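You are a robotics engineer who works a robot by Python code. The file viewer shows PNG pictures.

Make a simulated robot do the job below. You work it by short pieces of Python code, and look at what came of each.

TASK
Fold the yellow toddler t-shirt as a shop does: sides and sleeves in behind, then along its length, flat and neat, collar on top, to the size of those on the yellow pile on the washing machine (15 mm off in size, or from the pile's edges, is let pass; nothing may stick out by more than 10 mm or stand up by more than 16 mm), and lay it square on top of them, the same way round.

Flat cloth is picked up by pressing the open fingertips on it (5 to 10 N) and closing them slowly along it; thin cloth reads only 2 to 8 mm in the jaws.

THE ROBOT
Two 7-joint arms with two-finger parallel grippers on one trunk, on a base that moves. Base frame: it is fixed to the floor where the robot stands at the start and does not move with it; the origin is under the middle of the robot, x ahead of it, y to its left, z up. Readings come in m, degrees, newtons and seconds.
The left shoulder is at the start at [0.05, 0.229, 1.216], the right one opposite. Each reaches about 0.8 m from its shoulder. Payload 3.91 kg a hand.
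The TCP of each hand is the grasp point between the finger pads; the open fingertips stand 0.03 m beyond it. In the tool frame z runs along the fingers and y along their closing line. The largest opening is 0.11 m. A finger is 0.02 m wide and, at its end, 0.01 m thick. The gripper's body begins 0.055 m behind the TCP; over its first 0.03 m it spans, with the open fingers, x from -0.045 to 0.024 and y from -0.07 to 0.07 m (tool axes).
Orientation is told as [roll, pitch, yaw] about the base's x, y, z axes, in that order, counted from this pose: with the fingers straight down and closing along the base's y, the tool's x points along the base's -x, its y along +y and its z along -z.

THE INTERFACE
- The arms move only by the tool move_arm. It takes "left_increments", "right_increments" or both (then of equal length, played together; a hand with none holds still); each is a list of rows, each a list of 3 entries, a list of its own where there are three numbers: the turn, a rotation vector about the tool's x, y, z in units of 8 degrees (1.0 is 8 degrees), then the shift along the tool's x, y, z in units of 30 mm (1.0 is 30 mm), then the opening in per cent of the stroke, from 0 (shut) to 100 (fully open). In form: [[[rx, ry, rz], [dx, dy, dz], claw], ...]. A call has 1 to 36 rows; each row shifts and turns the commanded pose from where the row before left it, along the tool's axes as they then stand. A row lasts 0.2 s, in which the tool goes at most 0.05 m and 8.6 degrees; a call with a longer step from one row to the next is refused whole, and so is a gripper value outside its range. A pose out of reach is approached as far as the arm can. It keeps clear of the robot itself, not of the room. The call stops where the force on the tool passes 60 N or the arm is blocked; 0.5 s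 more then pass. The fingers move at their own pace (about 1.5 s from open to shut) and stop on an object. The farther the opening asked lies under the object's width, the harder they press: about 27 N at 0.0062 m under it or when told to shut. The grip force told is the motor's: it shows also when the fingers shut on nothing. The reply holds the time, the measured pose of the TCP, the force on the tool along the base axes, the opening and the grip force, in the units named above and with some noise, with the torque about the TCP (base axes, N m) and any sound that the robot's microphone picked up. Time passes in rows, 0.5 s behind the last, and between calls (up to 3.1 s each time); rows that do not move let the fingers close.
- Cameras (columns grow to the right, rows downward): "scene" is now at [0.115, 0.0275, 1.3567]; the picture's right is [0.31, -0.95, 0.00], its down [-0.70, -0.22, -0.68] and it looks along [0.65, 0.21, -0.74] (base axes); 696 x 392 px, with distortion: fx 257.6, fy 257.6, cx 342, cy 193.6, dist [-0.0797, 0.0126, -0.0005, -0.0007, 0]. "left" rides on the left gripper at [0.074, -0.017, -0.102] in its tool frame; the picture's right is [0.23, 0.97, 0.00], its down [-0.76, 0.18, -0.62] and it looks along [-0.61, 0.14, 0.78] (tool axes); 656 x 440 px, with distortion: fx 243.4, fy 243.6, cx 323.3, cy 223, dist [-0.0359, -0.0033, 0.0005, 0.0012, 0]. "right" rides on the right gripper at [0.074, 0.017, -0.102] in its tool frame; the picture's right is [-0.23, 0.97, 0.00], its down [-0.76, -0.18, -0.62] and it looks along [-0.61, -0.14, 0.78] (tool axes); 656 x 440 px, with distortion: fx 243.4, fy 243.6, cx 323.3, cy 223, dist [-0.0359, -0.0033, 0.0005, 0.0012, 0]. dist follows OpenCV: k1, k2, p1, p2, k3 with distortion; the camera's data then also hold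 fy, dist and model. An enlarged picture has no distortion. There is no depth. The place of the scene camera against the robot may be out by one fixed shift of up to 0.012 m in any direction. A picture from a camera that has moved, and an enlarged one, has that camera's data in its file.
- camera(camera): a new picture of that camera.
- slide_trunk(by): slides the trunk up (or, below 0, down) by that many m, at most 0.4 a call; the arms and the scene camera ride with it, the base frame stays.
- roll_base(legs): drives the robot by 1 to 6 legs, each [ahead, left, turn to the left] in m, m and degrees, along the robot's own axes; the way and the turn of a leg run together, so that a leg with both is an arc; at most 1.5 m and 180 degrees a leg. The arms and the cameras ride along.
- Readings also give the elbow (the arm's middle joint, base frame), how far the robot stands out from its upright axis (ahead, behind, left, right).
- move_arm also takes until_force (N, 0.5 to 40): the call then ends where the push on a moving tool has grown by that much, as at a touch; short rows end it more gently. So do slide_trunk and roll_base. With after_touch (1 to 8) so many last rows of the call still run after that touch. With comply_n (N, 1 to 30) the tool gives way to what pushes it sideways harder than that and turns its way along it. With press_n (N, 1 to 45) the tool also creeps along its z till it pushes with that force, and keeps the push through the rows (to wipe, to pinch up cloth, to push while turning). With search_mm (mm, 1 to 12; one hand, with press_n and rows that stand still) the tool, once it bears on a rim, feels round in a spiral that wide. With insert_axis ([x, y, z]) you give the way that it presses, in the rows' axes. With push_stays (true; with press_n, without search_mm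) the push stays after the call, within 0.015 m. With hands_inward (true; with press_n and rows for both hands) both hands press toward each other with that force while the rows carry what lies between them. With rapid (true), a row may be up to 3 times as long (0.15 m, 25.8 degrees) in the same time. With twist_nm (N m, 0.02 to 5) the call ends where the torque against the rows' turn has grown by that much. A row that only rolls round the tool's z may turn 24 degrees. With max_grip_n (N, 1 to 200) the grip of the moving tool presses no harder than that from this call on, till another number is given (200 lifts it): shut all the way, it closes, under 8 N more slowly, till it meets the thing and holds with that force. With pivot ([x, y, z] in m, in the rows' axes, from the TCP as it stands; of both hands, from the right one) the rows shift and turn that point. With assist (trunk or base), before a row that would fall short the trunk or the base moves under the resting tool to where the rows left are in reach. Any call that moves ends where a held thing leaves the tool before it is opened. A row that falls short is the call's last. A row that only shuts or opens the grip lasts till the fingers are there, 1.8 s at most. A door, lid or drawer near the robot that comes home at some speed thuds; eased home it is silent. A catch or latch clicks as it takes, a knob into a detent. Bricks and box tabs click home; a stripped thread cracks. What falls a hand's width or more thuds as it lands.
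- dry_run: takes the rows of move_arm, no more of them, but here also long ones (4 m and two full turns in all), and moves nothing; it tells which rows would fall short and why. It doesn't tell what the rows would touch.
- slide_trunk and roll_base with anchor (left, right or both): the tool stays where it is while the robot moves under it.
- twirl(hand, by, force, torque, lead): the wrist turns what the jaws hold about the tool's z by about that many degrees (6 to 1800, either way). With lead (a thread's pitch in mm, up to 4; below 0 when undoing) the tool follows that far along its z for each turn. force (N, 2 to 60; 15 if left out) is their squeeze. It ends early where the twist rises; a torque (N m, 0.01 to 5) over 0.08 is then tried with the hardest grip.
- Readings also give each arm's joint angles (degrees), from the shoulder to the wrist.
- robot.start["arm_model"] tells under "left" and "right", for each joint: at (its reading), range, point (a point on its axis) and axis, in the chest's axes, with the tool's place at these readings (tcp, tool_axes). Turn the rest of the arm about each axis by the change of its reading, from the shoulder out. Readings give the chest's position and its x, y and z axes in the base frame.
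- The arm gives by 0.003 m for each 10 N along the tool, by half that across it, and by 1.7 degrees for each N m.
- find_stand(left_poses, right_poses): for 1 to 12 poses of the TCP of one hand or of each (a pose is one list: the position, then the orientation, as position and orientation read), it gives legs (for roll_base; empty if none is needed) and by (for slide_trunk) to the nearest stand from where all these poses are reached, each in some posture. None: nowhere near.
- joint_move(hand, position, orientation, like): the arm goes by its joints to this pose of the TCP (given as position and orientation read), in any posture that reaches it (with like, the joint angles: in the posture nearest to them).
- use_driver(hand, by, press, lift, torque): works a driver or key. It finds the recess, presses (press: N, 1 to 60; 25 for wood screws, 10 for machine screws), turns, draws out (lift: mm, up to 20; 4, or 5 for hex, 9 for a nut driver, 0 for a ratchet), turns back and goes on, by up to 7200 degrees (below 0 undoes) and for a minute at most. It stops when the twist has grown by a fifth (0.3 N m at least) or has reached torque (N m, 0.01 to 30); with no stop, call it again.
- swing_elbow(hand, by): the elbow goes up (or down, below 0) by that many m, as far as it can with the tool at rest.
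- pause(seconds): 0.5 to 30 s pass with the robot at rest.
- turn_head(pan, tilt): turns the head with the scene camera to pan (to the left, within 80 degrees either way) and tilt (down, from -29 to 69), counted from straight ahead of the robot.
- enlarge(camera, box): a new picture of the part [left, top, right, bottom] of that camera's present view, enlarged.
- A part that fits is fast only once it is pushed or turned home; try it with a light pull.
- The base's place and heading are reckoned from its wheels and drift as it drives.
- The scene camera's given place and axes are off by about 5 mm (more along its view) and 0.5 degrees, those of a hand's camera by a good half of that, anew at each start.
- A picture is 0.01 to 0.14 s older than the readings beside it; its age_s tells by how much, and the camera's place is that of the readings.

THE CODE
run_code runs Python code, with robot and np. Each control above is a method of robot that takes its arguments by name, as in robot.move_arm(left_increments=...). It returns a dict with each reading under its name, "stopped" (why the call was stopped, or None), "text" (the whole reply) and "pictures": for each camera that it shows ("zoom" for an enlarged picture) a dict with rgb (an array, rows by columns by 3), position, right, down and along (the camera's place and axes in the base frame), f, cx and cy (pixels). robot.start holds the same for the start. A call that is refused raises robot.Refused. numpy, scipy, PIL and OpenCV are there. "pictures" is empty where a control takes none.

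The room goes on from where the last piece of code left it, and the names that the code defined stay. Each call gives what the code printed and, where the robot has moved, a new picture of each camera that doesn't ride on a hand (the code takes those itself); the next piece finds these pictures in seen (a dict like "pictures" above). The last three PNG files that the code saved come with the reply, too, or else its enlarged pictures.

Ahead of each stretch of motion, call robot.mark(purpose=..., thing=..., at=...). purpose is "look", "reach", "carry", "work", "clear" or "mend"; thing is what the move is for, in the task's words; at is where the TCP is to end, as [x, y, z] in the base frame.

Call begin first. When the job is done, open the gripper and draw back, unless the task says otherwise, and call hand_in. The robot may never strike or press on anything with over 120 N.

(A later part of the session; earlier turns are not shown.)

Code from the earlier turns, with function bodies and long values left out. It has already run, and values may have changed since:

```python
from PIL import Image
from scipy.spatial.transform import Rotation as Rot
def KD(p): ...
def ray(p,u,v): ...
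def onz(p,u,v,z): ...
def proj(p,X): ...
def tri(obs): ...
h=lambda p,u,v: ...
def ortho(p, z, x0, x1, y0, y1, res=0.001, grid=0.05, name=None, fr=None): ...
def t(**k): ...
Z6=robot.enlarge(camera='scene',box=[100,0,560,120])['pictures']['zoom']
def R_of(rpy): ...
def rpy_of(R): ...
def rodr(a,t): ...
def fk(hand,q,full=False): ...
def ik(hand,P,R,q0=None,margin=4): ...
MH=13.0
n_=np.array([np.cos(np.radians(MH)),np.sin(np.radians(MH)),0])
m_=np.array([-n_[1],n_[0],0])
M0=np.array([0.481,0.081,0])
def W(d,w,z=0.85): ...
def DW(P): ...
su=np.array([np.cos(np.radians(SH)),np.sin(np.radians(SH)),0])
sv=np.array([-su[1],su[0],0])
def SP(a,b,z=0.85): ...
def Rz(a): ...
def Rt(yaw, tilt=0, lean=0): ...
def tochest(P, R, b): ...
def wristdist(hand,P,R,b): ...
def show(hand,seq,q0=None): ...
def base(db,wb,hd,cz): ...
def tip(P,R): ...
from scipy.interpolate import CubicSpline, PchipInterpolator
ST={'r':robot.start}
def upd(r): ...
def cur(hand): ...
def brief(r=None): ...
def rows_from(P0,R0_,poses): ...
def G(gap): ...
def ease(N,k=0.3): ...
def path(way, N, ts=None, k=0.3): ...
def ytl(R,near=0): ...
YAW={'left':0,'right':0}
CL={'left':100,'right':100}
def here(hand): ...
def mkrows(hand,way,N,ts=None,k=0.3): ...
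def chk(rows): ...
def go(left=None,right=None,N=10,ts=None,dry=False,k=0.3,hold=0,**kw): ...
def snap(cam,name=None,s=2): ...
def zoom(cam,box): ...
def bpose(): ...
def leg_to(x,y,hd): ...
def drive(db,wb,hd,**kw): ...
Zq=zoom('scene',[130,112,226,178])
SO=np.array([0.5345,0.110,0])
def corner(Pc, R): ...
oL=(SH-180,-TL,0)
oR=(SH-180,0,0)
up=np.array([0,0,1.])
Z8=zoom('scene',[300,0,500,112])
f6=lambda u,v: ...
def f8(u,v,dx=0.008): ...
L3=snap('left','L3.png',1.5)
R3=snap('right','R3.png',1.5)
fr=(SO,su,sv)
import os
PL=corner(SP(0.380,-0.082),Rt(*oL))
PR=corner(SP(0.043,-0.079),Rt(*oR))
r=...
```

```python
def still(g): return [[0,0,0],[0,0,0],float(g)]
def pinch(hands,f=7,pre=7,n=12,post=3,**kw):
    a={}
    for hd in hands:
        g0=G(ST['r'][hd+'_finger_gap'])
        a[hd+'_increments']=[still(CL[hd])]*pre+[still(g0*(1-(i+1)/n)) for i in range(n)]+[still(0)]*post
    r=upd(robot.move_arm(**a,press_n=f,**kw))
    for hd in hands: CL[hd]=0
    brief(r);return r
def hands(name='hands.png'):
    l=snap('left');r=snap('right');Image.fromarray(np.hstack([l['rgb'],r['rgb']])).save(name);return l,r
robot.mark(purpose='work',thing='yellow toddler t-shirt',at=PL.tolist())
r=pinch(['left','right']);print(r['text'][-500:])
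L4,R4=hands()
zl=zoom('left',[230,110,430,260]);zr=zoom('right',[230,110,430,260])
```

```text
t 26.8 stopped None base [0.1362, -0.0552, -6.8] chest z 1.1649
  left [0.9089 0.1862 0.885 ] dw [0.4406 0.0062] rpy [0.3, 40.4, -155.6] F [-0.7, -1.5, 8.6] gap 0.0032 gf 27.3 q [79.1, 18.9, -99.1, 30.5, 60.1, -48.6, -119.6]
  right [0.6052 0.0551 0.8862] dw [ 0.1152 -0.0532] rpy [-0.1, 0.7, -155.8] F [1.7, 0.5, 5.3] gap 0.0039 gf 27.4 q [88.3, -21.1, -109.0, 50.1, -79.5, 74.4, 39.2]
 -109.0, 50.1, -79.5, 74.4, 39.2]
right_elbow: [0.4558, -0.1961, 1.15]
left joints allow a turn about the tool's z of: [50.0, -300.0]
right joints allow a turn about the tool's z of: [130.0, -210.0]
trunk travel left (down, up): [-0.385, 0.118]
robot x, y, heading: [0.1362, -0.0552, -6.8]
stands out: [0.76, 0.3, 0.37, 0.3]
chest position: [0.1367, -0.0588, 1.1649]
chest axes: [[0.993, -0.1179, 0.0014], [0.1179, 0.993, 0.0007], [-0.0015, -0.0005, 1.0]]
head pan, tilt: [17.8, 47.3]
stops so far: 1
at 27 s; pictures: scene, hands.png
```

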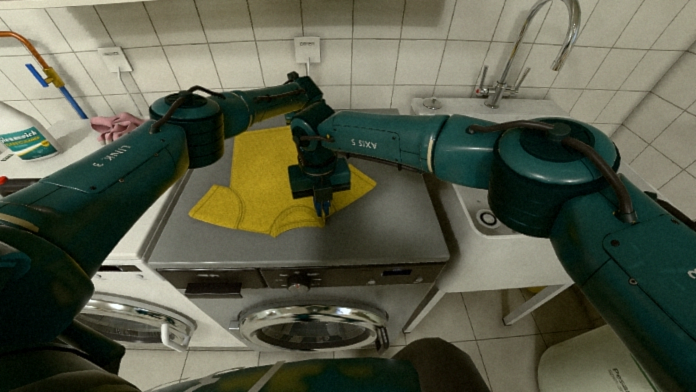

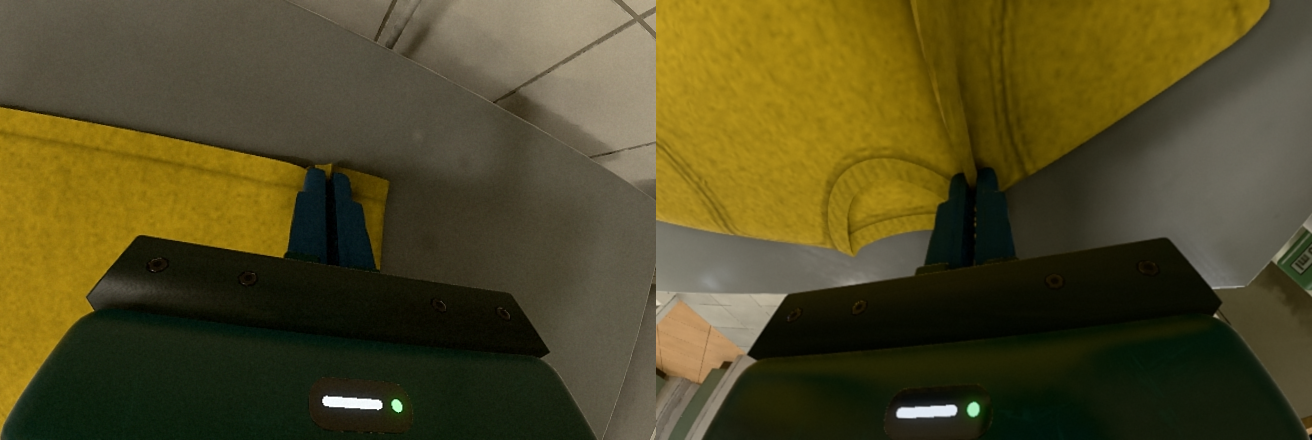

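```python
def Rx(a): return Rot.from_euler('x',a,degrees=True).as_matrix()
class Bar:
    def __init__(s):
        (pl,rl),(pr,rr)=cur('left'),cur('right')
        def low(p,r):
            sx=-np.sign(r[2,0]) if abs(r[2,0])>0.05 else 0
            return p+0.03*r[:,2]+0.01*sx*r[:,0]
        tl,tr=low(pl,rl),low(pr,rr)
        s.C=(tl+tr)/2;dv=tl-tr;s.psi=np.degrees(np.arctan2(dv[1],dv[0]));s.len=np.linalg.norm(dv)
        Q=Rz(s.psi);s.loc={'left':(Q.T@(pl-s.C),Q.T@rl),'right':(Q.T@(pr-s.C),Q.T@rr)}
        s.k=np.r_[DW(s.C),s.C[2],s.psi-MH,0,0]
    def pose(s,hd,k):
        # k=(d,w,z,psi rel. machine,lean,slack)
        Q=Rz(k[3]+MH)@Rx(k[4]);p,r=s.loc[hd];p=p-np.array([np.sign(p[0])*k[5]/2,0,0])
        return W(k[0],k[1],k[2])+Q@p,Q@r
    def keys(s,ks,N,ts=None,k=0.25,start=None):
        A=np.array([s.k if start is None else start]+list(ks),float)
        if ts is None:
            dl=np.linalg.norm(np.diff(A[:,:3],axis=0),axis=1)+np.linalg.norm(np.diff(A[:,3:5],axis=0),axis=1)*0.003+1e-4
            ts=np.r_[0,np.cumsum(dl)]/dl.sum()
        return PchipInterpolator(ts,A)(ease(N,k))
    def rows(s,K,g=0):
        return {hd+'_increments':rows_from(*cur(hd),[s.pose(hd,k)+(g,) for k in K]) for hd in('left','right')}
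def handpts(hd,P,R):
    sy=-1 if hd=='left' else 1
    loc=[(x,y,z) for x in(-0.045,0.024) for y in(-0.07,0.07) for z in(-0.055,-0.115)]
    loc+=[(0.074+dx,0.017*sy+dy,-0.102+dz) for dx,dy,dz in((.03,0,0),(.02,.03,0),(.02,-.03,0),(.015,0,.02),(.015,0,-.04),(.015,.03,-.035),(.015,-.03,-.035))]
    loc+=[(x,y,-0.19+z) for x,y,z in((.05,0,0),(-.05,0,0),(0,.05,0),(0,-.05,0),(0,0,-.05))]
    return P+np.array(loc)@R.T
def shelfclear(hd,P,R):
    pts=handpts(hd,P,R);d=np.array([DW(p)[0] for p in pts])
    return np.min(np.maximum(0.425-d,1.213-pts[:,2])),pts[:,2].min()
def bnow():
    c=ST['r']['chest position'];return (c[0],c[1],bpose()[2],c[2])
bar=Bar();print(bar.k,bar.len)
print('lean dir',bar.pose('right',(0.3,0,1.2,90,40,0))[1][:,2]@n_)
K1=bar.keys([(0.255,-0.005,0.97,18,0,0.003),(0.20,0.01,1.12,45,15,0.003),(0.23,0.02,1.215,78,40,0.003),(0.315,0.02,1.215,90,55,0.003)],34)
K2=bar.keys([(0.315,0.02,1.175,90,55,0.003),(0.17,0.02,1.02,90,45,0.003),(0.02,0.02,0.875,90,30,0.003)],26,start=K1[-1])
for hd in('left','right'):
    q=ST['r'][hd+'_joint angles']
    for k in list(K1[::4])+[K1[-1]]+list(K2[4::5])+[K2[-1]]:
        P,R=bar.pose(hd,k);p,r_=tochest(P,R,bnow());q,e=ik(hd,p,r_,q)
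        print(hd[0],k[:5].round(2),q.round(0),'e%.0f'%e,'wd %.3f'%wristdist(hd,P,R,bnow()),'clear %.3f low %.3f'%shelfclear(hd,P,R))
a=bar.rows(K1);print([chk(v) for v in a.values()]);print(robot.dry_run(**a)['text'])
a=bar.rows(list(K1[1::2])+list(K2[1::2]));print(robot.dry_run(**a)['text'])
```

```text
[ 0.2839 -0.0223  0.8559 10.3491  0.      0.    ] 0.34225185756084014
lean dir -0.6442144991773429
l [ 0.28 -0.02  0.86 10.55  0.  ] [  80.   20.  -99.   33.   60.  -50. -118.] e0 wd 0.596 clear 0.140 low 0.902
l [ 0.27 -0.01  0.91 13.01  0.  ] [  86.   28. -100.   48.   57.  -58. -112.] e0 wd 0.574 clear 0.099 low 0.949
l [ 0.25 -0.    0.98 19.5   0.16] [  94.   36. -100.   62.   57.  -71. -106.] e0 wd 0.543 clear 0.041 low 1.026
l [ 0.22  0.    1.05 30.13  5.26] [ 103.   39. -100.   70.   59.  -89. -101.] e0 wd 0.522 clear 0.050 low 1.089
l [ 0.2   0.01  1.11 43.26 13.89] [ 110.   37. -104.   68.   64. -106.  -99.] e0 wd 0.529 clear 0.061 low 1.137
l [ 0.21  0.02  1.17 59.29 24.65] [ 124.   24. -135.   50.   89. -111. -104.] e0 wd 0.570 clear 0.061 low 1.181
l [ 0.23  0.02  1.21 75.77 37.82] [ 122.   22. -143.   39.   93. -111. -111.] e90 wd 0.620 clear 0.041 low 1.203
l [ 0.27  0.02  1.22 85.69 48.71] [ 106.   15. -143.    6.   81. -111. -134.] e141 wd 0.673 clear -0.012 low 1.189
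l [ 0.31  0.02  1.22 89.65 54.41] [ 104.   16. -143.    6.   79. -111. -137.] e168 wd 0.716 clear -0.059 low 1.182
l [ 0.32  0.02  1.22 90.   55.  ] [ 104.   16. -143.    6.   79. -111. -138.] e171 wd 0.721 clear -0.064 low 1.181
l [ 0.31  0.02  1.15 90.   54.78] [  99.   16. -143.    6.   85. -111. -131.] e155 wd 0.707 clear -0.061 low 1.120
l [ 0.24  0.02  1.07 90.   49.83] [ 112.   30. -143.   54.  106. -111.  -87.] e107 wd 0.618 clear 0.026 low 1.045
l [ 0.15  0.02  1.   90.   43.2 ] [ 114.   37. -143.   77.  112. -111.  -64.] e38 wd 0.520 clear 0.123 low 0.981
l [ 0.07  0.02  0.93 90.   36.02] [ 113.   43. -143.   96.  110. -105.  -44.] e0 wd 0.440 clear 0.207 low 0.918
l [ 0.02  0.02  0.88 90.   30.39] [ 109.   46. -143.  108.  104.  -97.  -29.] e0 wd 0.390 clear 0.269 low 0.878
l [ 0.02  0.02  0.87 90.   30.  ] [ 109.   46. -143.  109.  103.  -97.  -28.] e0 wd 0.387 clear 0.274 low 0.876
r [ 0.28 -0.02  0.86 10.55  0.  ] [  78.  -19.  -90.   51. -102.   85.   39.] e1 wd 0.568 clear 0.216 low 0.946
r [ 0.27 -0.01  0.91 13.01  0.  ] [ 83. -17. -87.  57. -99.  90.  40.] e0 wd 0.556 clear 0.216 low 0.992
r [ 0.25 -0.    0.98 19.5   0.16] [ 90. -14. -81.  64. -94.  97.  37.] e0 wd 0.539 clear 0.231 low 1.068
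r [ 0.22  0.    1.05 30.13  5.26] [ 94.  -8. -74.  69. -88. 103.  28.] e0 wd 0.526 clear 0.242 low 1.131
r [ 0.2   0.01  1.11 43.26 13.89] [ 98.  -8. -67.  58. -80. 110.   8.] e0 wd 0.553 clear 0.226 low 1.178
r [ 0.21  0.02  1.17 59.29 24.65] [ 120.  -19. -127.   24.  -16.  111.  -36.] e31 wd 0.640 clear 0.164 low 1.220
r [ 0.23  0.02  1.21 75.77 37.82] [ 123.  -19. -143.   27.    0.  111.  -54.] e143 wd 0.754 clear 0.072 low 1.237
r [ 0.27  0.02  1.22 85.69 48.71] [ 119.  -19. -143.   26.   -3.  111.  -63.] e239 wd 0.852 clear -0.035 low 1.218
r [ 0.31  0.02  1.22 89.65 54.41] [ 117.  -19. -142.   24.   -6.  111.  -66.] e299 wd 0.914 clear -0.105 low 1.207
r [ 0.32  0.02  1.22 90.   55.  ] [ 116.  -19. -142.   24.   -6.  111.  -67.] e305 wd 0.921 clear -0.112 low 1.206
r [ 0.31  0.02  1.15 90.   54.78] [ 111.  -19. -138.   23.  -14.  111.  -67.] e286 wd 0.907 clear -0.096 low 1.145
r [ 0.24  0.02  1.07 90.   49.83] [ 106.  -19. -133.   25.  -23.  111.  -68.] e197 wd 0.816 clear -0.018 low 1.073
r [ 0.15  0.02  1.   90.   43.2 ] [  99.  -19. -124.   27.  -35.  111.  -66.] e99 wd 0.711 clear 0.089 low 1.012
r [ 0.07  0.02  0.93 90.   36.02] [  88.  -19. -107.   28.  -59.  111.  -62.] e17 wd 0.620 clear 0.180 low 0.952
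r [ 0.02  0.02  0.88 90.   30.39] [  87.   -8. -107.   55.  -61.   97.  -49.] e0 wd 0.559 clear 0.247 low 0.915
r [ 0.02  0.02  0.87 90.   30.  ] [  87.   -7. -108.   57.  -62.   96.  -48.] e0 wd 0.555 clear 0.251 low 0.913
[array([5.5459, 0.0225]), array([5.5459, 0.0224])]
left hand would fall short: row 25, 26, 27, 28, 29, 30, 31, 32, 33, 34 (row 25: joint 6 at its end (1 is at the shoulder); short by 0.006 m and 4.0 degrees; no clear posture reaches the last pose from here; it does with the base 0.2 m ahead and 0.0 to the left; with assist the robot looks for a place from which the rows are in reach)
right hand would fall short: row 20, 21, 22, 23, 24, 25, 26, 27, 28, 29, 30, 31, 32, 33, 34 (row 20: joint 6 at its end (1 is at the shoulder); short by 0.005 m and 1.0 degrees; no clear posture reaches the last pose from here; with assist the robot looks for a place from which the rows are in reach)
left hand would fall short: row 12, 13, 14, 15, 16, 17, 18, 19, 20, 21, 22, 26, 27, 28, 29, 30 (row 12: joint 6 at its end (1 is at the shoulder); short by 0.003 m and 1.0 degrees; another posture of the arm reaches the last pose; with assist the robot looks for a place from which the rows are in reach)
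right hand would fall short: row 10, 11, 12, 13, 14, 15, 16, 17, 18, 19, 20, 21, 22, 23, 24, 25, 26, 27 (row 10: joint 2, 6 at its end (1 is at the shoulder); short by 0.005 m and 1.0 degrees; another posture of the arm reaches the last pose; with assist the robot looks for a place from which the rows are in reach)
at 27 s; pictures: scene
```

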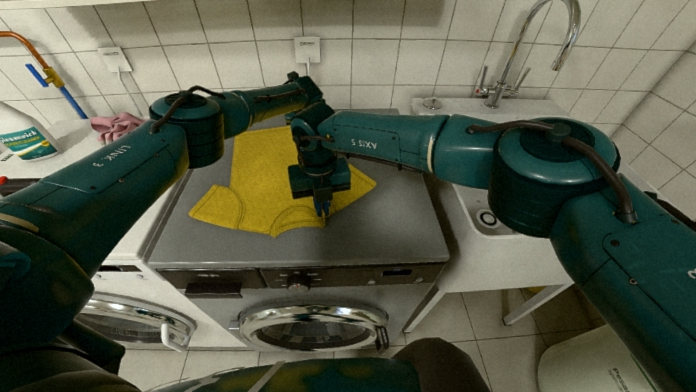

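```python
K1=bar.keys([(0.255,-0.005,0.97,18,-2,0.003),(0.20,0.01,1.12,45,-20,0.003),(0.23,0.02,1.21,78,-48,0.003),(0.31,0.02,1.21,90,-62,0.003)],34)
K2=bar.keys([(0.315,0.02,1.175,90,-62,0.003),(0.17,0.02,1.02,90,-45,0.003),(0.02,0.02,0.875,90,-20,0.003)],26,start=K1[-1])
def audit(bar,Ks,b=None):
  b=b or bnow()
  for hd in('left','right'):
    q=ST['r'][hd+'_joint angles']
    for k in Ks:
        P,R=bar.pose(hd,k);p,r_=tochest(P,R,b);q,e=ik(hd,p,r_,q)
        print(hd[0],k[:5].round(2),q.round(0),'e%.0f'%e,'wd %.3f'%wristdist(hd,P,R,b),'clear %.3f low %.3f'%shelfclear(hd,P,R))
audit(bar,list(K1[::4])+[K1[-1]]+list(K2[4::5])+[K2[-1]])
a=bar.rows(K1);print([chk(v) for v in a.values()]);print(robot.dry_run(**a)['text'])
a=bar.rows(list(K1[1::2])+list(K2[1::2]));print(robot.dry_run(**a)['text'])
```

```text
l [ 0.28 -0.02  0.86 10.56 -0.  ] [  80.   20.  -99.   33.   60.  -50. -118.] e0 wd 0.596 clear 0.140 low 0.902
l [ 0.27 -0.01  0.91 13.01 -0.45] [  86.   28. -100.   48.   57.  -57. -112.] e0 wd 0.574 clear 0.099 low 0.949
l [ 0.25 -0.    0.98 19.41 -2.53] [  94.   37.  -99.   64.   57.  -69. -104.] e0 wd 0.539 clear 0.044 low 1.022
l [ 0.22  0.    1.05 29.73 -8.78] [101.  47. -96.  80.  57. -81. -92.] e0 wd 0.494 clear 0.065 low 1.082
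l [  0.2    0.01   1.11  42.56 -18.2 ] [106.  56. -93.  92.  57. -91. -77.] e0 wd 0.452 clear 0.093 low 1.128
l [  0.21   0.02   1.17  58.12 -30.25] [ 111.   61.  -89.  100.   54. -100.  -61.] e0 wd 0.424 clear 0.130 low 1.168
l [  0.22   0.02   1.21  74.82 -44.84] [ 113.   62.  -88.  106.   47. -110.  -42.] e0 wd 0.399 clear 0.158 low 1.189
l [  0.27   0.02   1.21  85.32 -56.  ] [ 117.   59.  -98.  105.   41. -111.  -26.] e0 wd 0.402 clear 0.147 low 1.176
l [  0.31   0.02   1.21  89.61 -61.45] [ 115.   56.  -99.   99.   36. -109.  -21.] e0 wd 0.425 clear 0.122 low 1.169
l [  0.31   0.02   1.21  90.   -62.  ] [ 115.   55. -100.   99.   35. -109.  -20.] e0 wd 0.428 clear 0.119 low 1.169
l [  0.31   0.02   1.15  90.   -61.4 ] [ 109.   57. -102.  102.   33. -107.  -13.] e0 wd 0.414 clear 0.118 low 1.107
l [  0.23   0.02   1.07  90.   -52.45] [ 116.   60. -119.  119.   44. -111.    0.] e0 wd 0.346 clear 0.185 low 1.038
l [  0.14   0.02   0.99  90.   -41.38] [ 119.   60. -132.  131.   55. -111.   13.] e0 wd 0.289 clear 0.255 low 0.980
l [  0.07   0.02   0.92  90.   -29.65] [ 110.   58. -134.  137.   59. -109.   21.] e0 wd 0.261 clear 0.312 low 0.926
l [  0.02   0.02   0.88  90.   -20.62] [ 102.   56. -135.  138.   62. -106.   25.] e0 wd 0.255 clear 0.350 low 0.892
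l [  0.02   0.02   0.88  90.   -20.  ] [ 101.   56. -135.  138.   62. -106.   25.] e0 wd 0.255 clear 0.353 low 0.890
r [ 0.28 -0.02  0.86 10.56 -0.  ] [  78.  -19.  -90.   51. -102.   85.   39.] e1 wd 0.568 clear 0.216 low 0.946
r [ 0.27 -0.01  0.91 13.01 -0.45] [ 83. -17. -87.  57. -99.  90.  40.] e0 wd 0.556 clear 0.216 low 0.992
r [ 0.25 -0.    0.98 19.41 -2.53] [ 90. -15. -83.  63. -95.  98.  38.] e0 wd 0.540 clear 0.233 low 1.065
r [ 0.22  0.    1.05 29.73 -8.78] [ 98. -13. -79.  70. -93. 105.  32.] e0 wd 0.522 clear 0.258 low 1.125
r [  0.2    0.01   1.11  42.56 -18.2 ] [106. -10. -78.  75. -95. 109.  20.] e0 wd 0.509 clear 0.279 low 1.169
r [  0.21   0.02   1.17  58.12 -30.25] [ 112.   -7.  -79.   75. -101.  104.   -0.] e0 wd 0.509 clear 0.282 low 1.205
r [  0.22   0.02   1.21  74.82 -44.84] [ 114.   -2.  -82.   76. -111.   89.  -18.] e0 wd 0.506 clear 0.249 low 1.219
r [  0.27   0.02   1.21  85.32 -56.  ] [ 110.   -1.  -85.   71. -120.   71.  -28.] e0 wd 0.520 clear 0.203 low 1.200
r [  0.31   0.02   1.21  89.61 -61.45] [ 107.   -4.  -86.   60. -123.   59.  -35.] e0 wd 0.549 clear 0.161 low 1.189
r [  0.31   0.02   1.21  90.   -62.  ] [ 107.   -5.  -86.   58. -124.   58.  -36.] e0 wd 0.552 clear 0.156 low 1.188
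r [  0.31   0.02   1.15  90.   -61.4 ] [ 101.   -3.  -90.   64. -130.   56.  -29.] e0 wd 0.539 clear 0.156 low 1.127
r [  0.23   0.02   1.07  90.   -52.45] [  98.    5.  -93.   85. -130.   65.  -19.] e0 wd 0.475 clear 0.219 low 1.064
r [  0.14   0.02   0.99  90.   -41.38] [  95.   10.  -96.  101. -127.   72.  -12.] e0 wd 0.420 clear 0.283 low 1.012
r [  0.07   0.02   0.92  90.   -29.65] [  90.   12.  -99.  108. -122.   75.   -8.] e0 wd 0.390 clear 0.333 low 0.963
r [  0.02   0.02   0.88  90.   -20.62] [  86.   12. -102.  111. -119.   76.   -7.] e0 wd 0.379 clear 0.365 low 0.933
r [  0.02   0.02   0.88  90.   -20.  ] [  86.   12. -102.  111. -118.   76.   -7.] e0 wd 0.379 clear 0.367 low 0.931
[array([5.7542, 0.0225]), array([5.7542, 0.0204])]
every row is in reach
every row is in reach
at 27 s; pictures: scene
```

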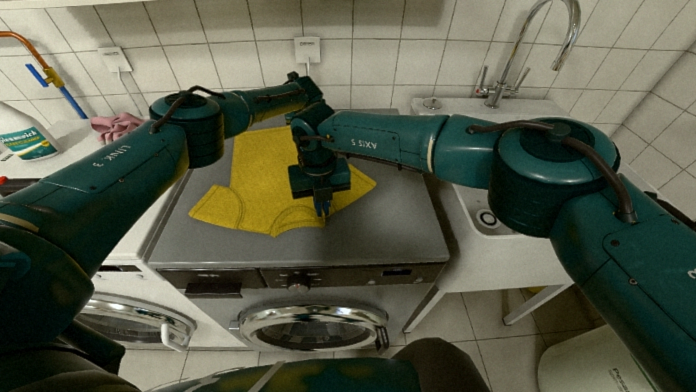

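```python
K1=bar.keys([(0.245,-0.005,0.96,18,-2,0.003),(0.195,0.01,1.12,45,-20,0.003),(0.24,0.02,1.205,78,-48,0.003),(0.35,0.02,1.205,90,-65,0.003)],36)
a=bar.rows(K1);t_=robot.dry_run(**a)['text'];print(t_)
def sync():
    for hd in YAW: YAW[hd]=ytl(cur(hd)[1],YAW[hd])[0]
if 'every row' in t_:
    robot.mark(purpose='work',thing='yellow toddler t-shirt',at=bar.pose('left',K1[-1])[0].tolist())
    r=upd(robot.move_arm(**a));brief(r);bar.k=K1[-1];YAW['left']=YAW['right']=-77;sync()
    L5,R5=hands()
    z=zoom('scene',[150,0,520,260])
    Image.fromarray(z['rgb']).save('z.png')
```

```text
every row is in reach
t 34.5 stopped None base [0.1362, -0.0553, -6.8] chest z 1.1645
  left [0.7592 0.3288 1.2139] dw [0.3268 0.1789] rpy [69.9, 15.5, -39.1] F [0.1, -0.2, 0.2] gap 0.0031 gf 26.7 q [106.7, 52.6, -93.3, 90.0, 27.9, -103.7, -22.3]
  right [0.8321 0.0091 1.2133] dw [ 0.3259 -0.149 ] rpy [64.4, -0.6, -76.0] F [0.2, -1.9, 1.6] gap 0.0036 gf 27.5 q [109.8, -12.4, -100.0, 42.7, -112.1, 44.8, -38.6]
at 35 s; pictures: scene, hands.png, z.png
```

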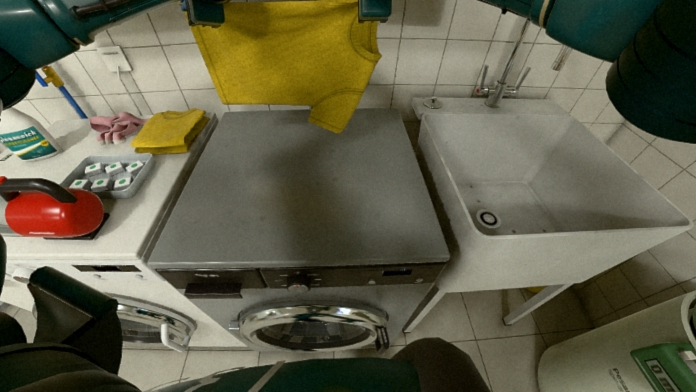

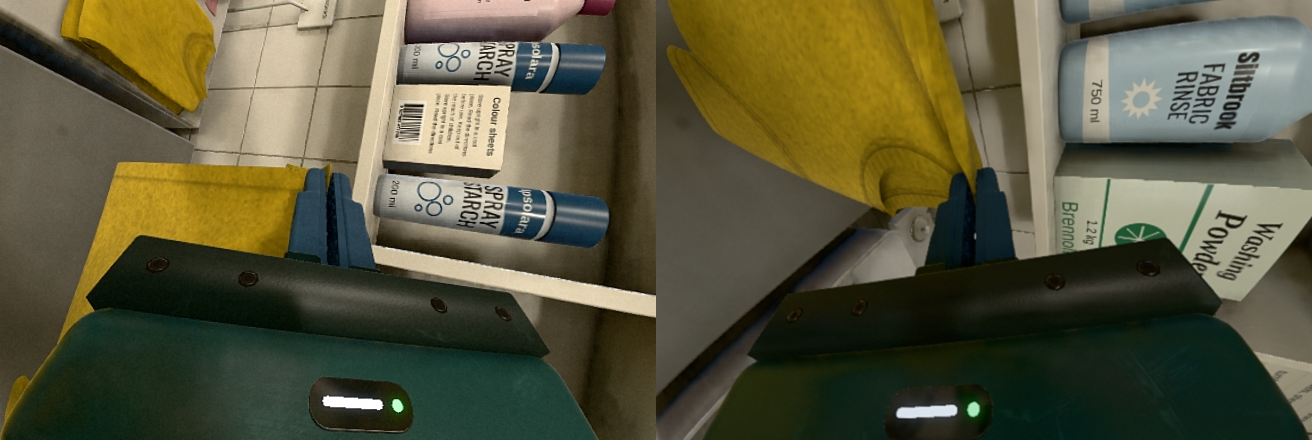

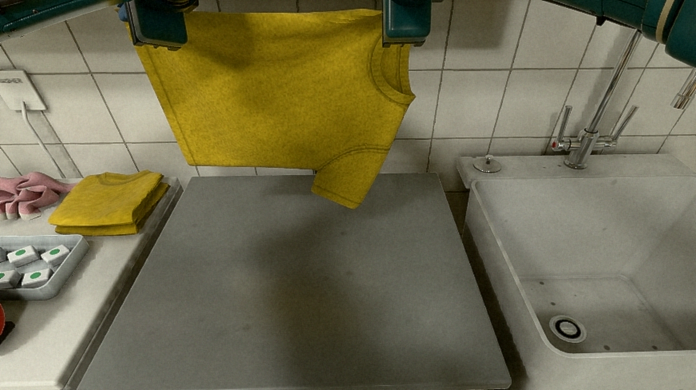

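```python
def ond(p,u,v,d):
    o,r=ray(p,u,v);t=(d-DW(o)[0])/(r@n_);return o+r*t
X=ond(z,354,208,0.36);print(X,DW(X));X=ond(z,190,165,0.36);print(X,DW(X))
K2=bar.keys([(0.343,0.02,1.17,90,-64,0.003),(0.30,0.02,1.128,90,-60,0.003),(0.20,0.02,1.035,90,-49,0.003)],16)
a=bar.rows(K2)
robot.mark(purpose='work',thing='yellow toddler t-shirt',at=bar.pose('left',K2[-1])[0].tolist())
r=upd(robot.move_arm(**a));brief(r);bar.k=K2[-1];sync()
L5,R5=hands()
z=zoom('scene',[150,50,470,260])
Image.fromarray(z['rgb']).save('z.png')
```

```text
[0.8507 0.08   0.8942] [ 0.36   -0.0841]
[0.7852 0.3635 0.9909] [0.36   0.2069]
t 39.1 stopped None base [0.1362, -0.0552, -6.8] chest z 1.1653
  left [0.615  0.2938 1.0544] dw [0.1784 0.1772] rpy [56.1, 24.7, -44.0] F [0.0, -0.4, 0.1] gap 0.0031 gf 27.1 q [106.8, 62.9, -112.4, 123.7, 43.1, -115.3, 1.4]
  right [ 0.6872 -0.0259  1.0549] dw [ 0.1769 -0.1505] rpy [49.0, 0.0, -76.0] F [-0.4, -0.9, 1.4] gap 0.0036 gf 27.2 q [108.6, 5.0, -108.3, 92.3, -122.9, 57.5, -6.3]
at 40 s; pictures: scene, hands.png, z.png
```

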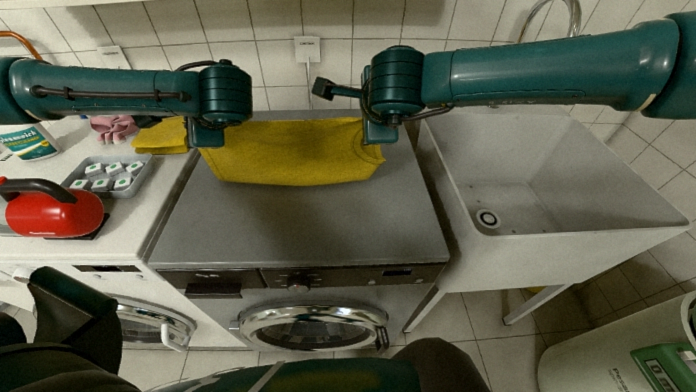

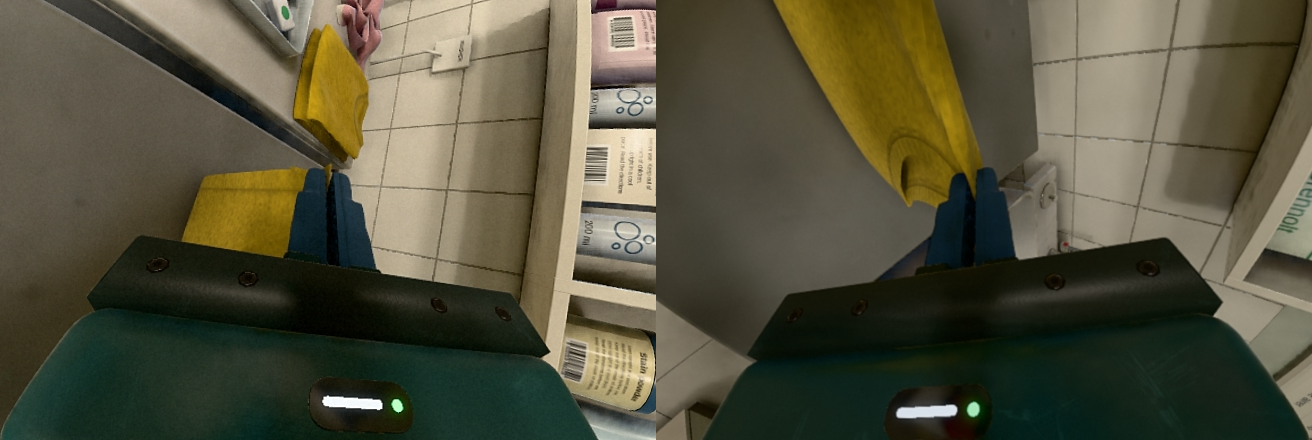

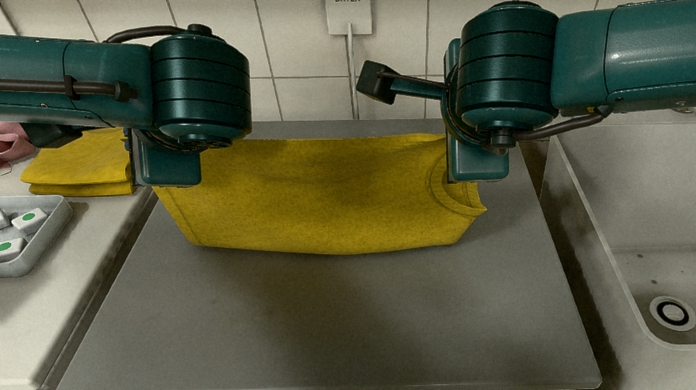

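```python
K3=bar.keys([(0.11,0.02,0.945,90,-36,0.002),(0.045,0.02,0.885,90,-27,0.001),(0.028,0.02,0.870,90,-25,0.0)],16)
a=bar.rows(K3);t_=robot.dry_run(**a)['text'];print(t_)
if 'every row' in t_:
    robot.mark(purpose='work',thing='yellow toddler t-shirt',at=bar.pose('left',K3[-1])[0].tolist())
    r=upd(robot.move_arm(**a));brief(r);bar.k=K3[-1];sync()
    L5,R5=hands()
    z=zoom('scene',[130,90,470,300])
    Image.fromarray(z['rgb']).save('z.png')
```

```text
every row is in reach
t 43.6 stopped None base [0.1362, -0.0552, -6.8] chest z 1.1656
  left [0.4558 0.2596 0.8952] dw [0.0156 0.1797] rpy [31.9, 35.5, -56.1] F [0.0, -0.3, 0.1] gap 0.0029 gf 27.1 q [89.3, 59.2, -125.5, 138.3, 52.5, -112.7, 25.3]
  right [ 0.5292 -0.0634  0.8978] dw [ 0.0145 -0.1515] rpy [24.9, 0.0, -75.9] F [0.3, 0.2, 1.2] gap 0.0036 gf 27.2 q [98.4, 7.9, -116.0, 112.8, -119.5, 63.4, 5.0]
at 45 s; pictures: scene, hands.png, z.png
```

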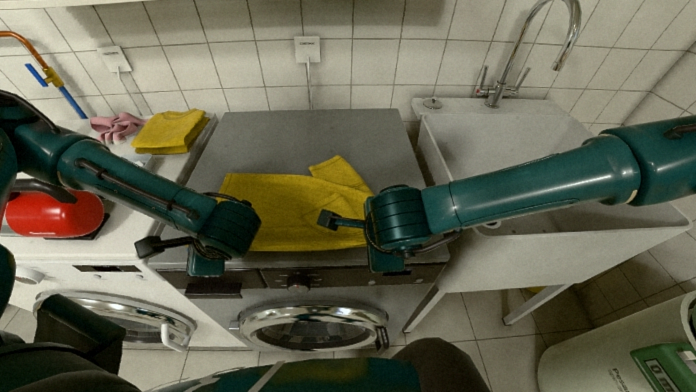

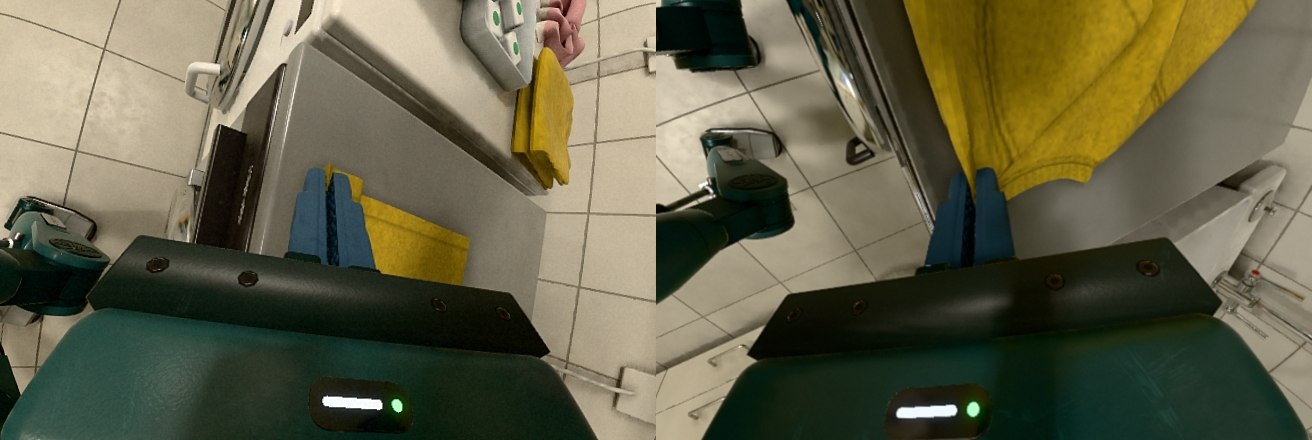

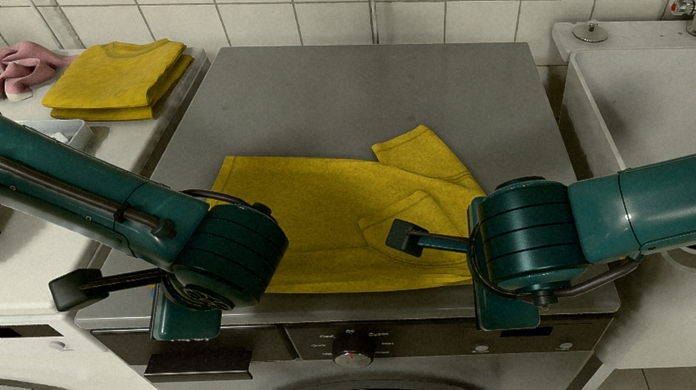

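```python
FM=(M0,n_,m_)
def top(p,z=0.856,box=(-0.05,0.45,-0.32,0.32),name='top.png',res=0.0006): return ortho(p,z,*box,res=res,fr=FM,name=name)
top(z);
z2=zoom('scene',[280,145,400,215]);Image.fromarray(z2['rgb']).save('z.png')
z3=zoom('left',[320,160,520,295]);z4=zoom('right',[330,0,630,200])
Image.fromarray(np.hstack([z3['rgb'],z4['rgb']])).save('hands.png')
```

```text
at 45 s; pictures: top.png, z.png, hands.png
```

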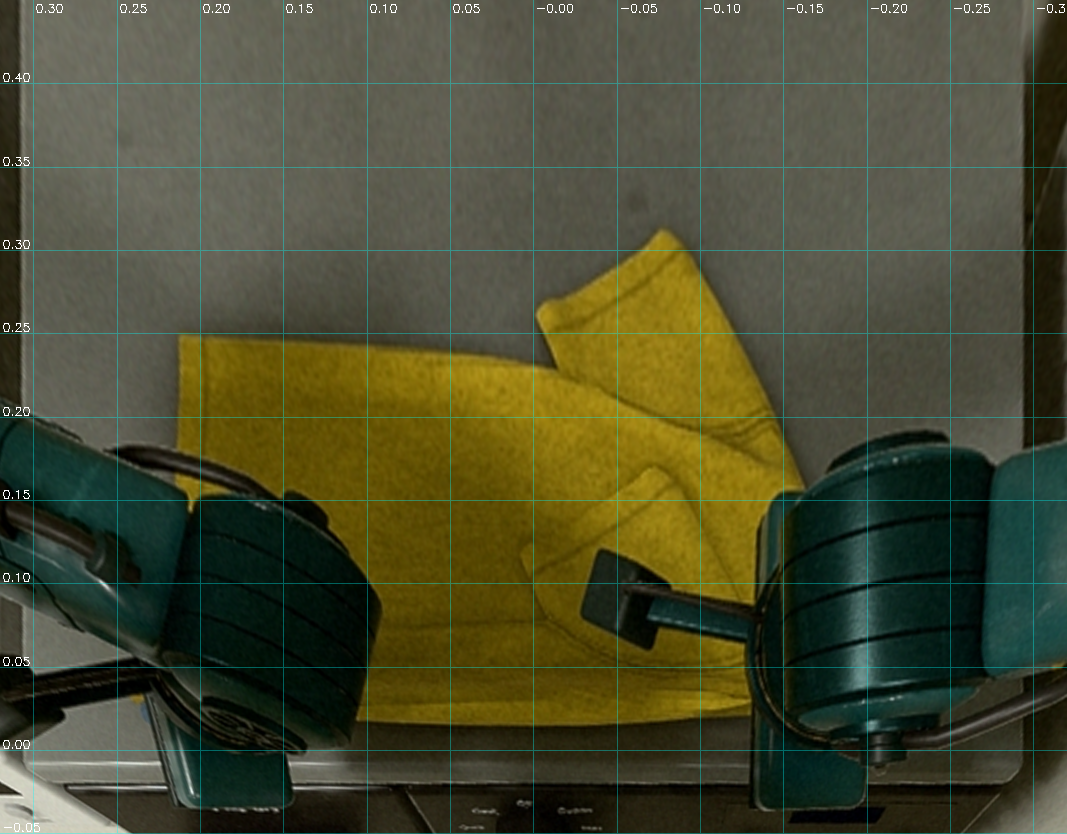

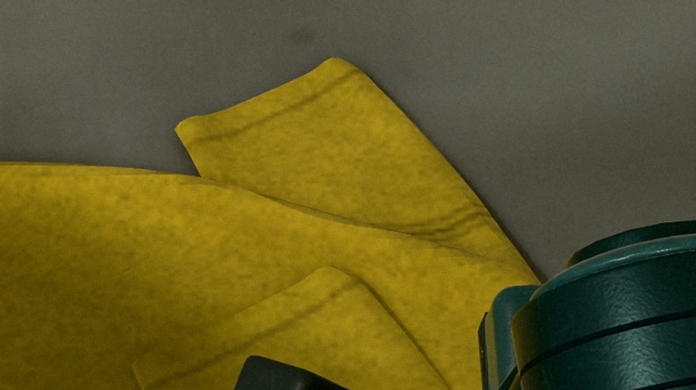

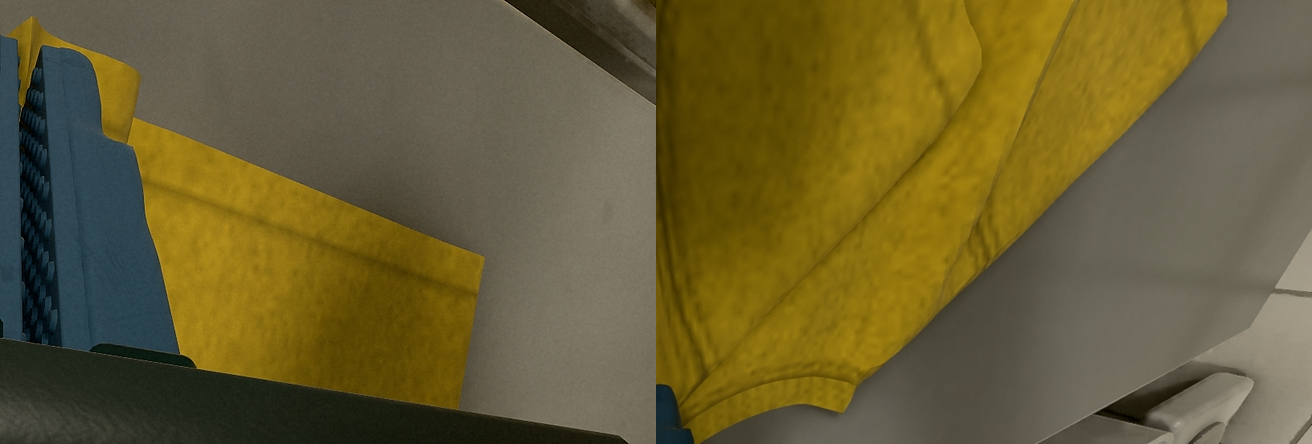

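```python
def rel(hd,dz_tool=0,dw=(0,0,0)):
    P,R=cur(hd);return P+R[:,2]*dz_tool+dw[0]*n_+dw[1]*m_+np.array([0,0,dw[2]])
print(here('left'),here('right'))
oL0=here('left')[1];oR0=here('right')[1]
robot.mark(purpose='clear',thing='yellow toddler t-shirt',at=rel('left',-0.04).tolist())
r=upd(robot.move_arm(left_increments=[still(G(.02))],right_increments=[still(G(.02))]));CL['left']=CL['right']=G(.02);brief()
wl=[(rel('left',-0.035,(-0.005,0,0)),oL0,G(.02)),(W(0.06,0.19,1.02),(-65,-10,10),G(.045))]
wr=[(rel('right',-0.035,(-0.005,0,0)),oR0,G(.02)),(W(0.06,-0.25,1.02),(-95,0,5),G(.045))]
go(wl,wr,N=12)
L5,R5=hands()
z=zoom('scene',[150,110,450,280]);top(z);
```

```text
(array([0.4558, 0.2596, 0.8952]), array([-56.1, -35.5,  31.9]), 0) (array([ 0.5292, -0.0634,  0.8978]), array([-75.9,   0. ,  24.9]), 0)
t 45.7 stopped None base [0.1362, -0.0552, -6.8] chest z 1.1656
  left [0.4559 0.2597 0.8952] dw [0.0157 0.1798] rpy [31.9, 35.5, -56.1] F [-0.1, 0.1, 0.4] gap 0.02 gf 0.0 q [89.3, 59.2, -125.5, 138.3, 52.4, -112.7, 25.3]
  right [ 0.5295 -0.0634  0.898 ] dw [ 0.0148 -0.1516] rpy [24.9, 0.0, -75.9] F [0.2, -0.3, 1.1] gap 0.0197 gf 0.1 q [98.5, 7.9, -115.9, 112.8, -119.5, 63.4, 5.0]
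t 47.6 stopped None base [0.1362, -0.0553, -6.8] chest z 1.1641
  left [0.4528 0.235  0.9513] dw [0.0072 0.1564] rpy [28.6, 31.9, -57.2] F [-0.3, -0.2, 0.3] gap 0.0265 gf 0.0 q [100.8, 58.9, -121.1, 143.9, 67.6, -113.9, 26.5]
  right [ 0.5266 -0.096   0.9822] dw [ 0.0046 -0.1827] rpy [19.4, 0.3, -81.2] F [0.4, 0.0, 0.6] gap 0.0267 gf 0.0 q [108.2, 15.8, -107.6, 116.3, -99.6, 69.2, -2.6]
at 48 s; pictures: scene, hands.png, top.png
```

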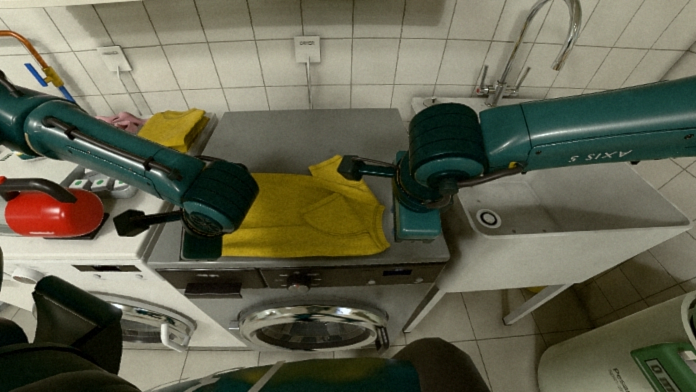

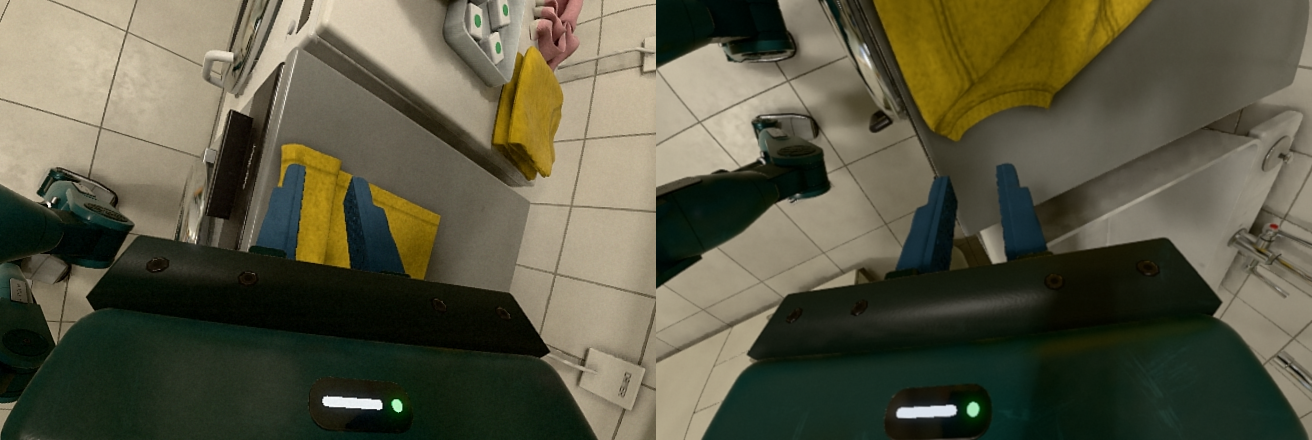

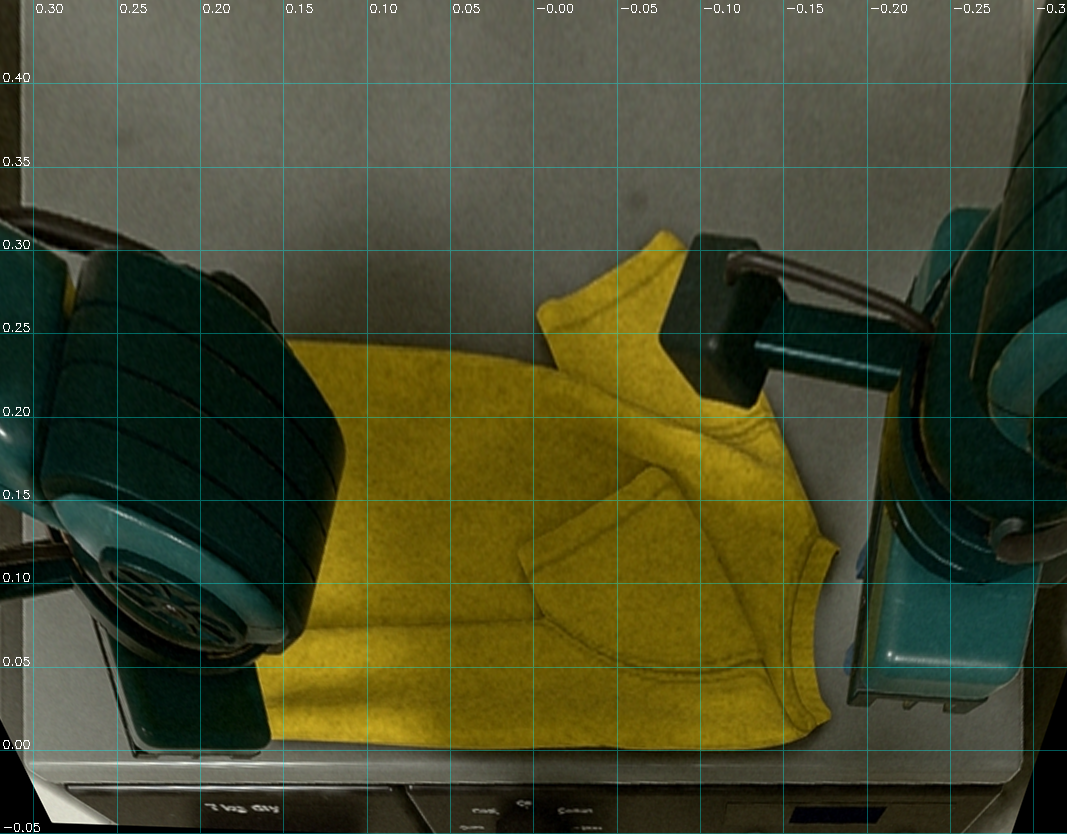

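```python
print(ST['r']['text'][-600:])
z3=zoom('left',[250,110,470,290]);Image.fromarray(z3['rgb']).save('z.png')
top(L5,box=(-0.05,0.35,0.0,0.32),res=0.0005);
```

```text
[0.01, 0.08, 0.0]
right_finger_gap: 0.0267
right_gripper_force: 0.0
right_joint angles: [108.2, 15.8, -107.6, 116.3, -99.6, 69.2, -2.6]
right_elbow: [0.4409, -0.3921, 1.2529]
left joints allow a turn about the tool's z of: [200.0, -140.0]
right joints allow a turn about the tool's z of: [180.0, -170.0]
trunk travel left (down, up): [-0.385, 0.118]
robot x, y, heading: [0.1362, -0.0553, -6.8]
stands out: [0.43, 0.3, 0.55, 0.35]
chest position: [0.1382, -0.0584, 1.1641]
chest axes: [[0.993, -0.1179, 0.0001], [0.1179, 0.993, 0.0], [-0.0001, 0.0, 1.0]]
head pan, tilt: [17.8, 47.3]
stops so far: 1
at 48 s; pictures: z.png, top.png
```

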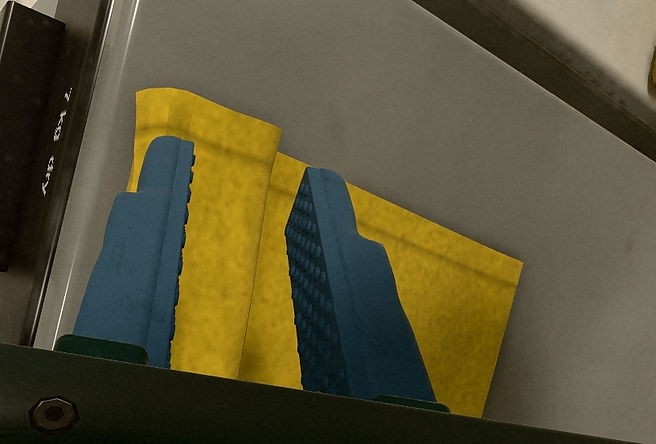

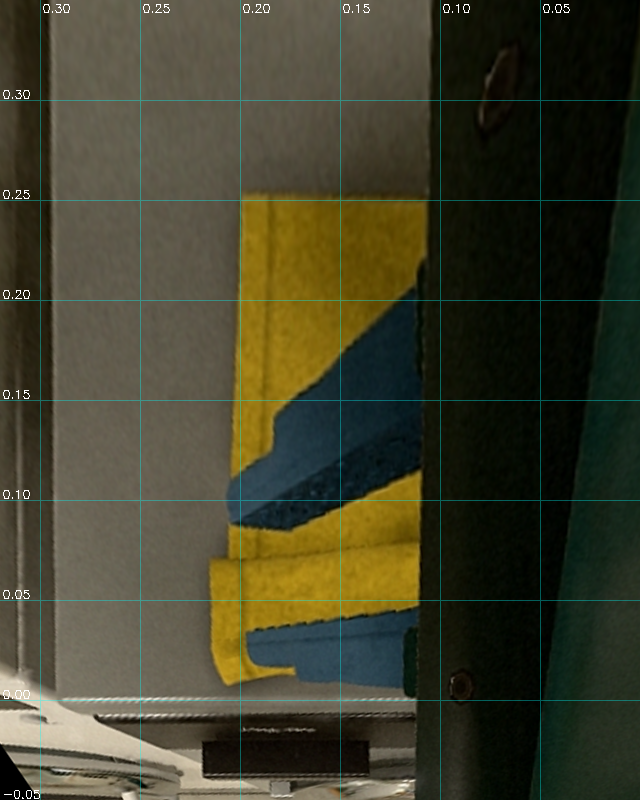

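```python
print(ST['r']['text'][:700]);print([k for k in ST['r'] if k not in robot.start])
print(robot.dry_run(left_increments=mkrows('left',[(W(0.12,0.22,1.0),(-60,0,5),G(.045))],8),right_increments=mkrows('right',[(W(0.05,-0.3,1.0),(-95,0,5),G(.045))],8))['text'])
```

```text
clock: 47.6
left_position: [0.4528, 0.235, 0.9513]
left_orientation: [28.6, 31.9, -57.2]
left_wrist_force: [-0.3, -0.2, 0.3]
left_wrist_torque: [-0.01, -0.02, -0.03]
left_finger_gap: 0.0265
left_gripper_force: 0.0
left_joint angles: [100.8, 58.9, -121.1, 143.9, 67.6, -113.9, 26.5]
left_elbow: [0.4179, 0.3969, 1.1868]
left hand out of reach, approached as far as the arm can: row 7 (row 7: joint 4, 6 at its end (1 is at the shoulder); short by 0.015 m and 4.0 degrees)
right_position: [0.5266, -0.096, 0.9822]
right_orientation: [19.4, 0.3, -81.2]
right_wrist_force: [0.4, 0.0, 0.6]
right_wrist_torque: [0.01, 0.08, 0.0]
right_finger_gap: 0.0267
right_gripper_force: 0.0
right_joint angles: [108.2,
['left hand out of reach, approached as far as the arm can', "left joints allow a turn about the tool's z of", "right joints allow a turn about the tool's z of", 'stops so far']
every row is in reach
at 48 s; pictures: scene
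```

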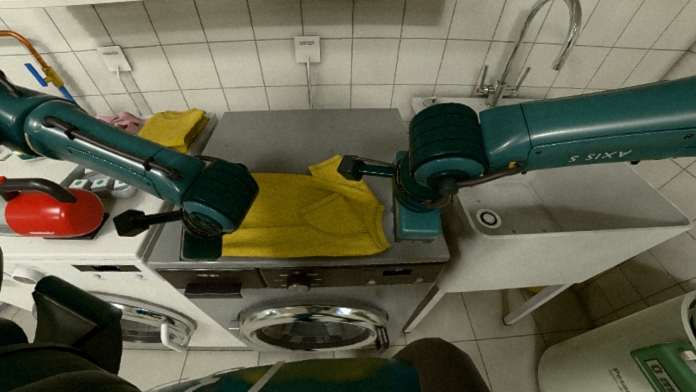

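```python
Zl=zoom('left',[470,35,600,195])
Image.fromarray(Zl['rgb']).resize((Zl['rgb'].shape[1]*2,Zl['rgb'].shape[0]*2),Image.LANCZOS).save('z.png')
print(Zl['position'],DW(Zl['position']),Zl['f'])
top(Zl,z=0.89,box=(0.28,0.62,0.28,0.6),res=0.0005,name='top.png');
top(Zq,z=0.89,box=(0.28,0.62,0.28,0.6),res=0.0005,name='top2.png');
```

```text
[0.3881 0.2162 1.0592] [-0.0601  0.1526] 598.9
at 48 s; pictures: z.png, top.png, top2.png
```

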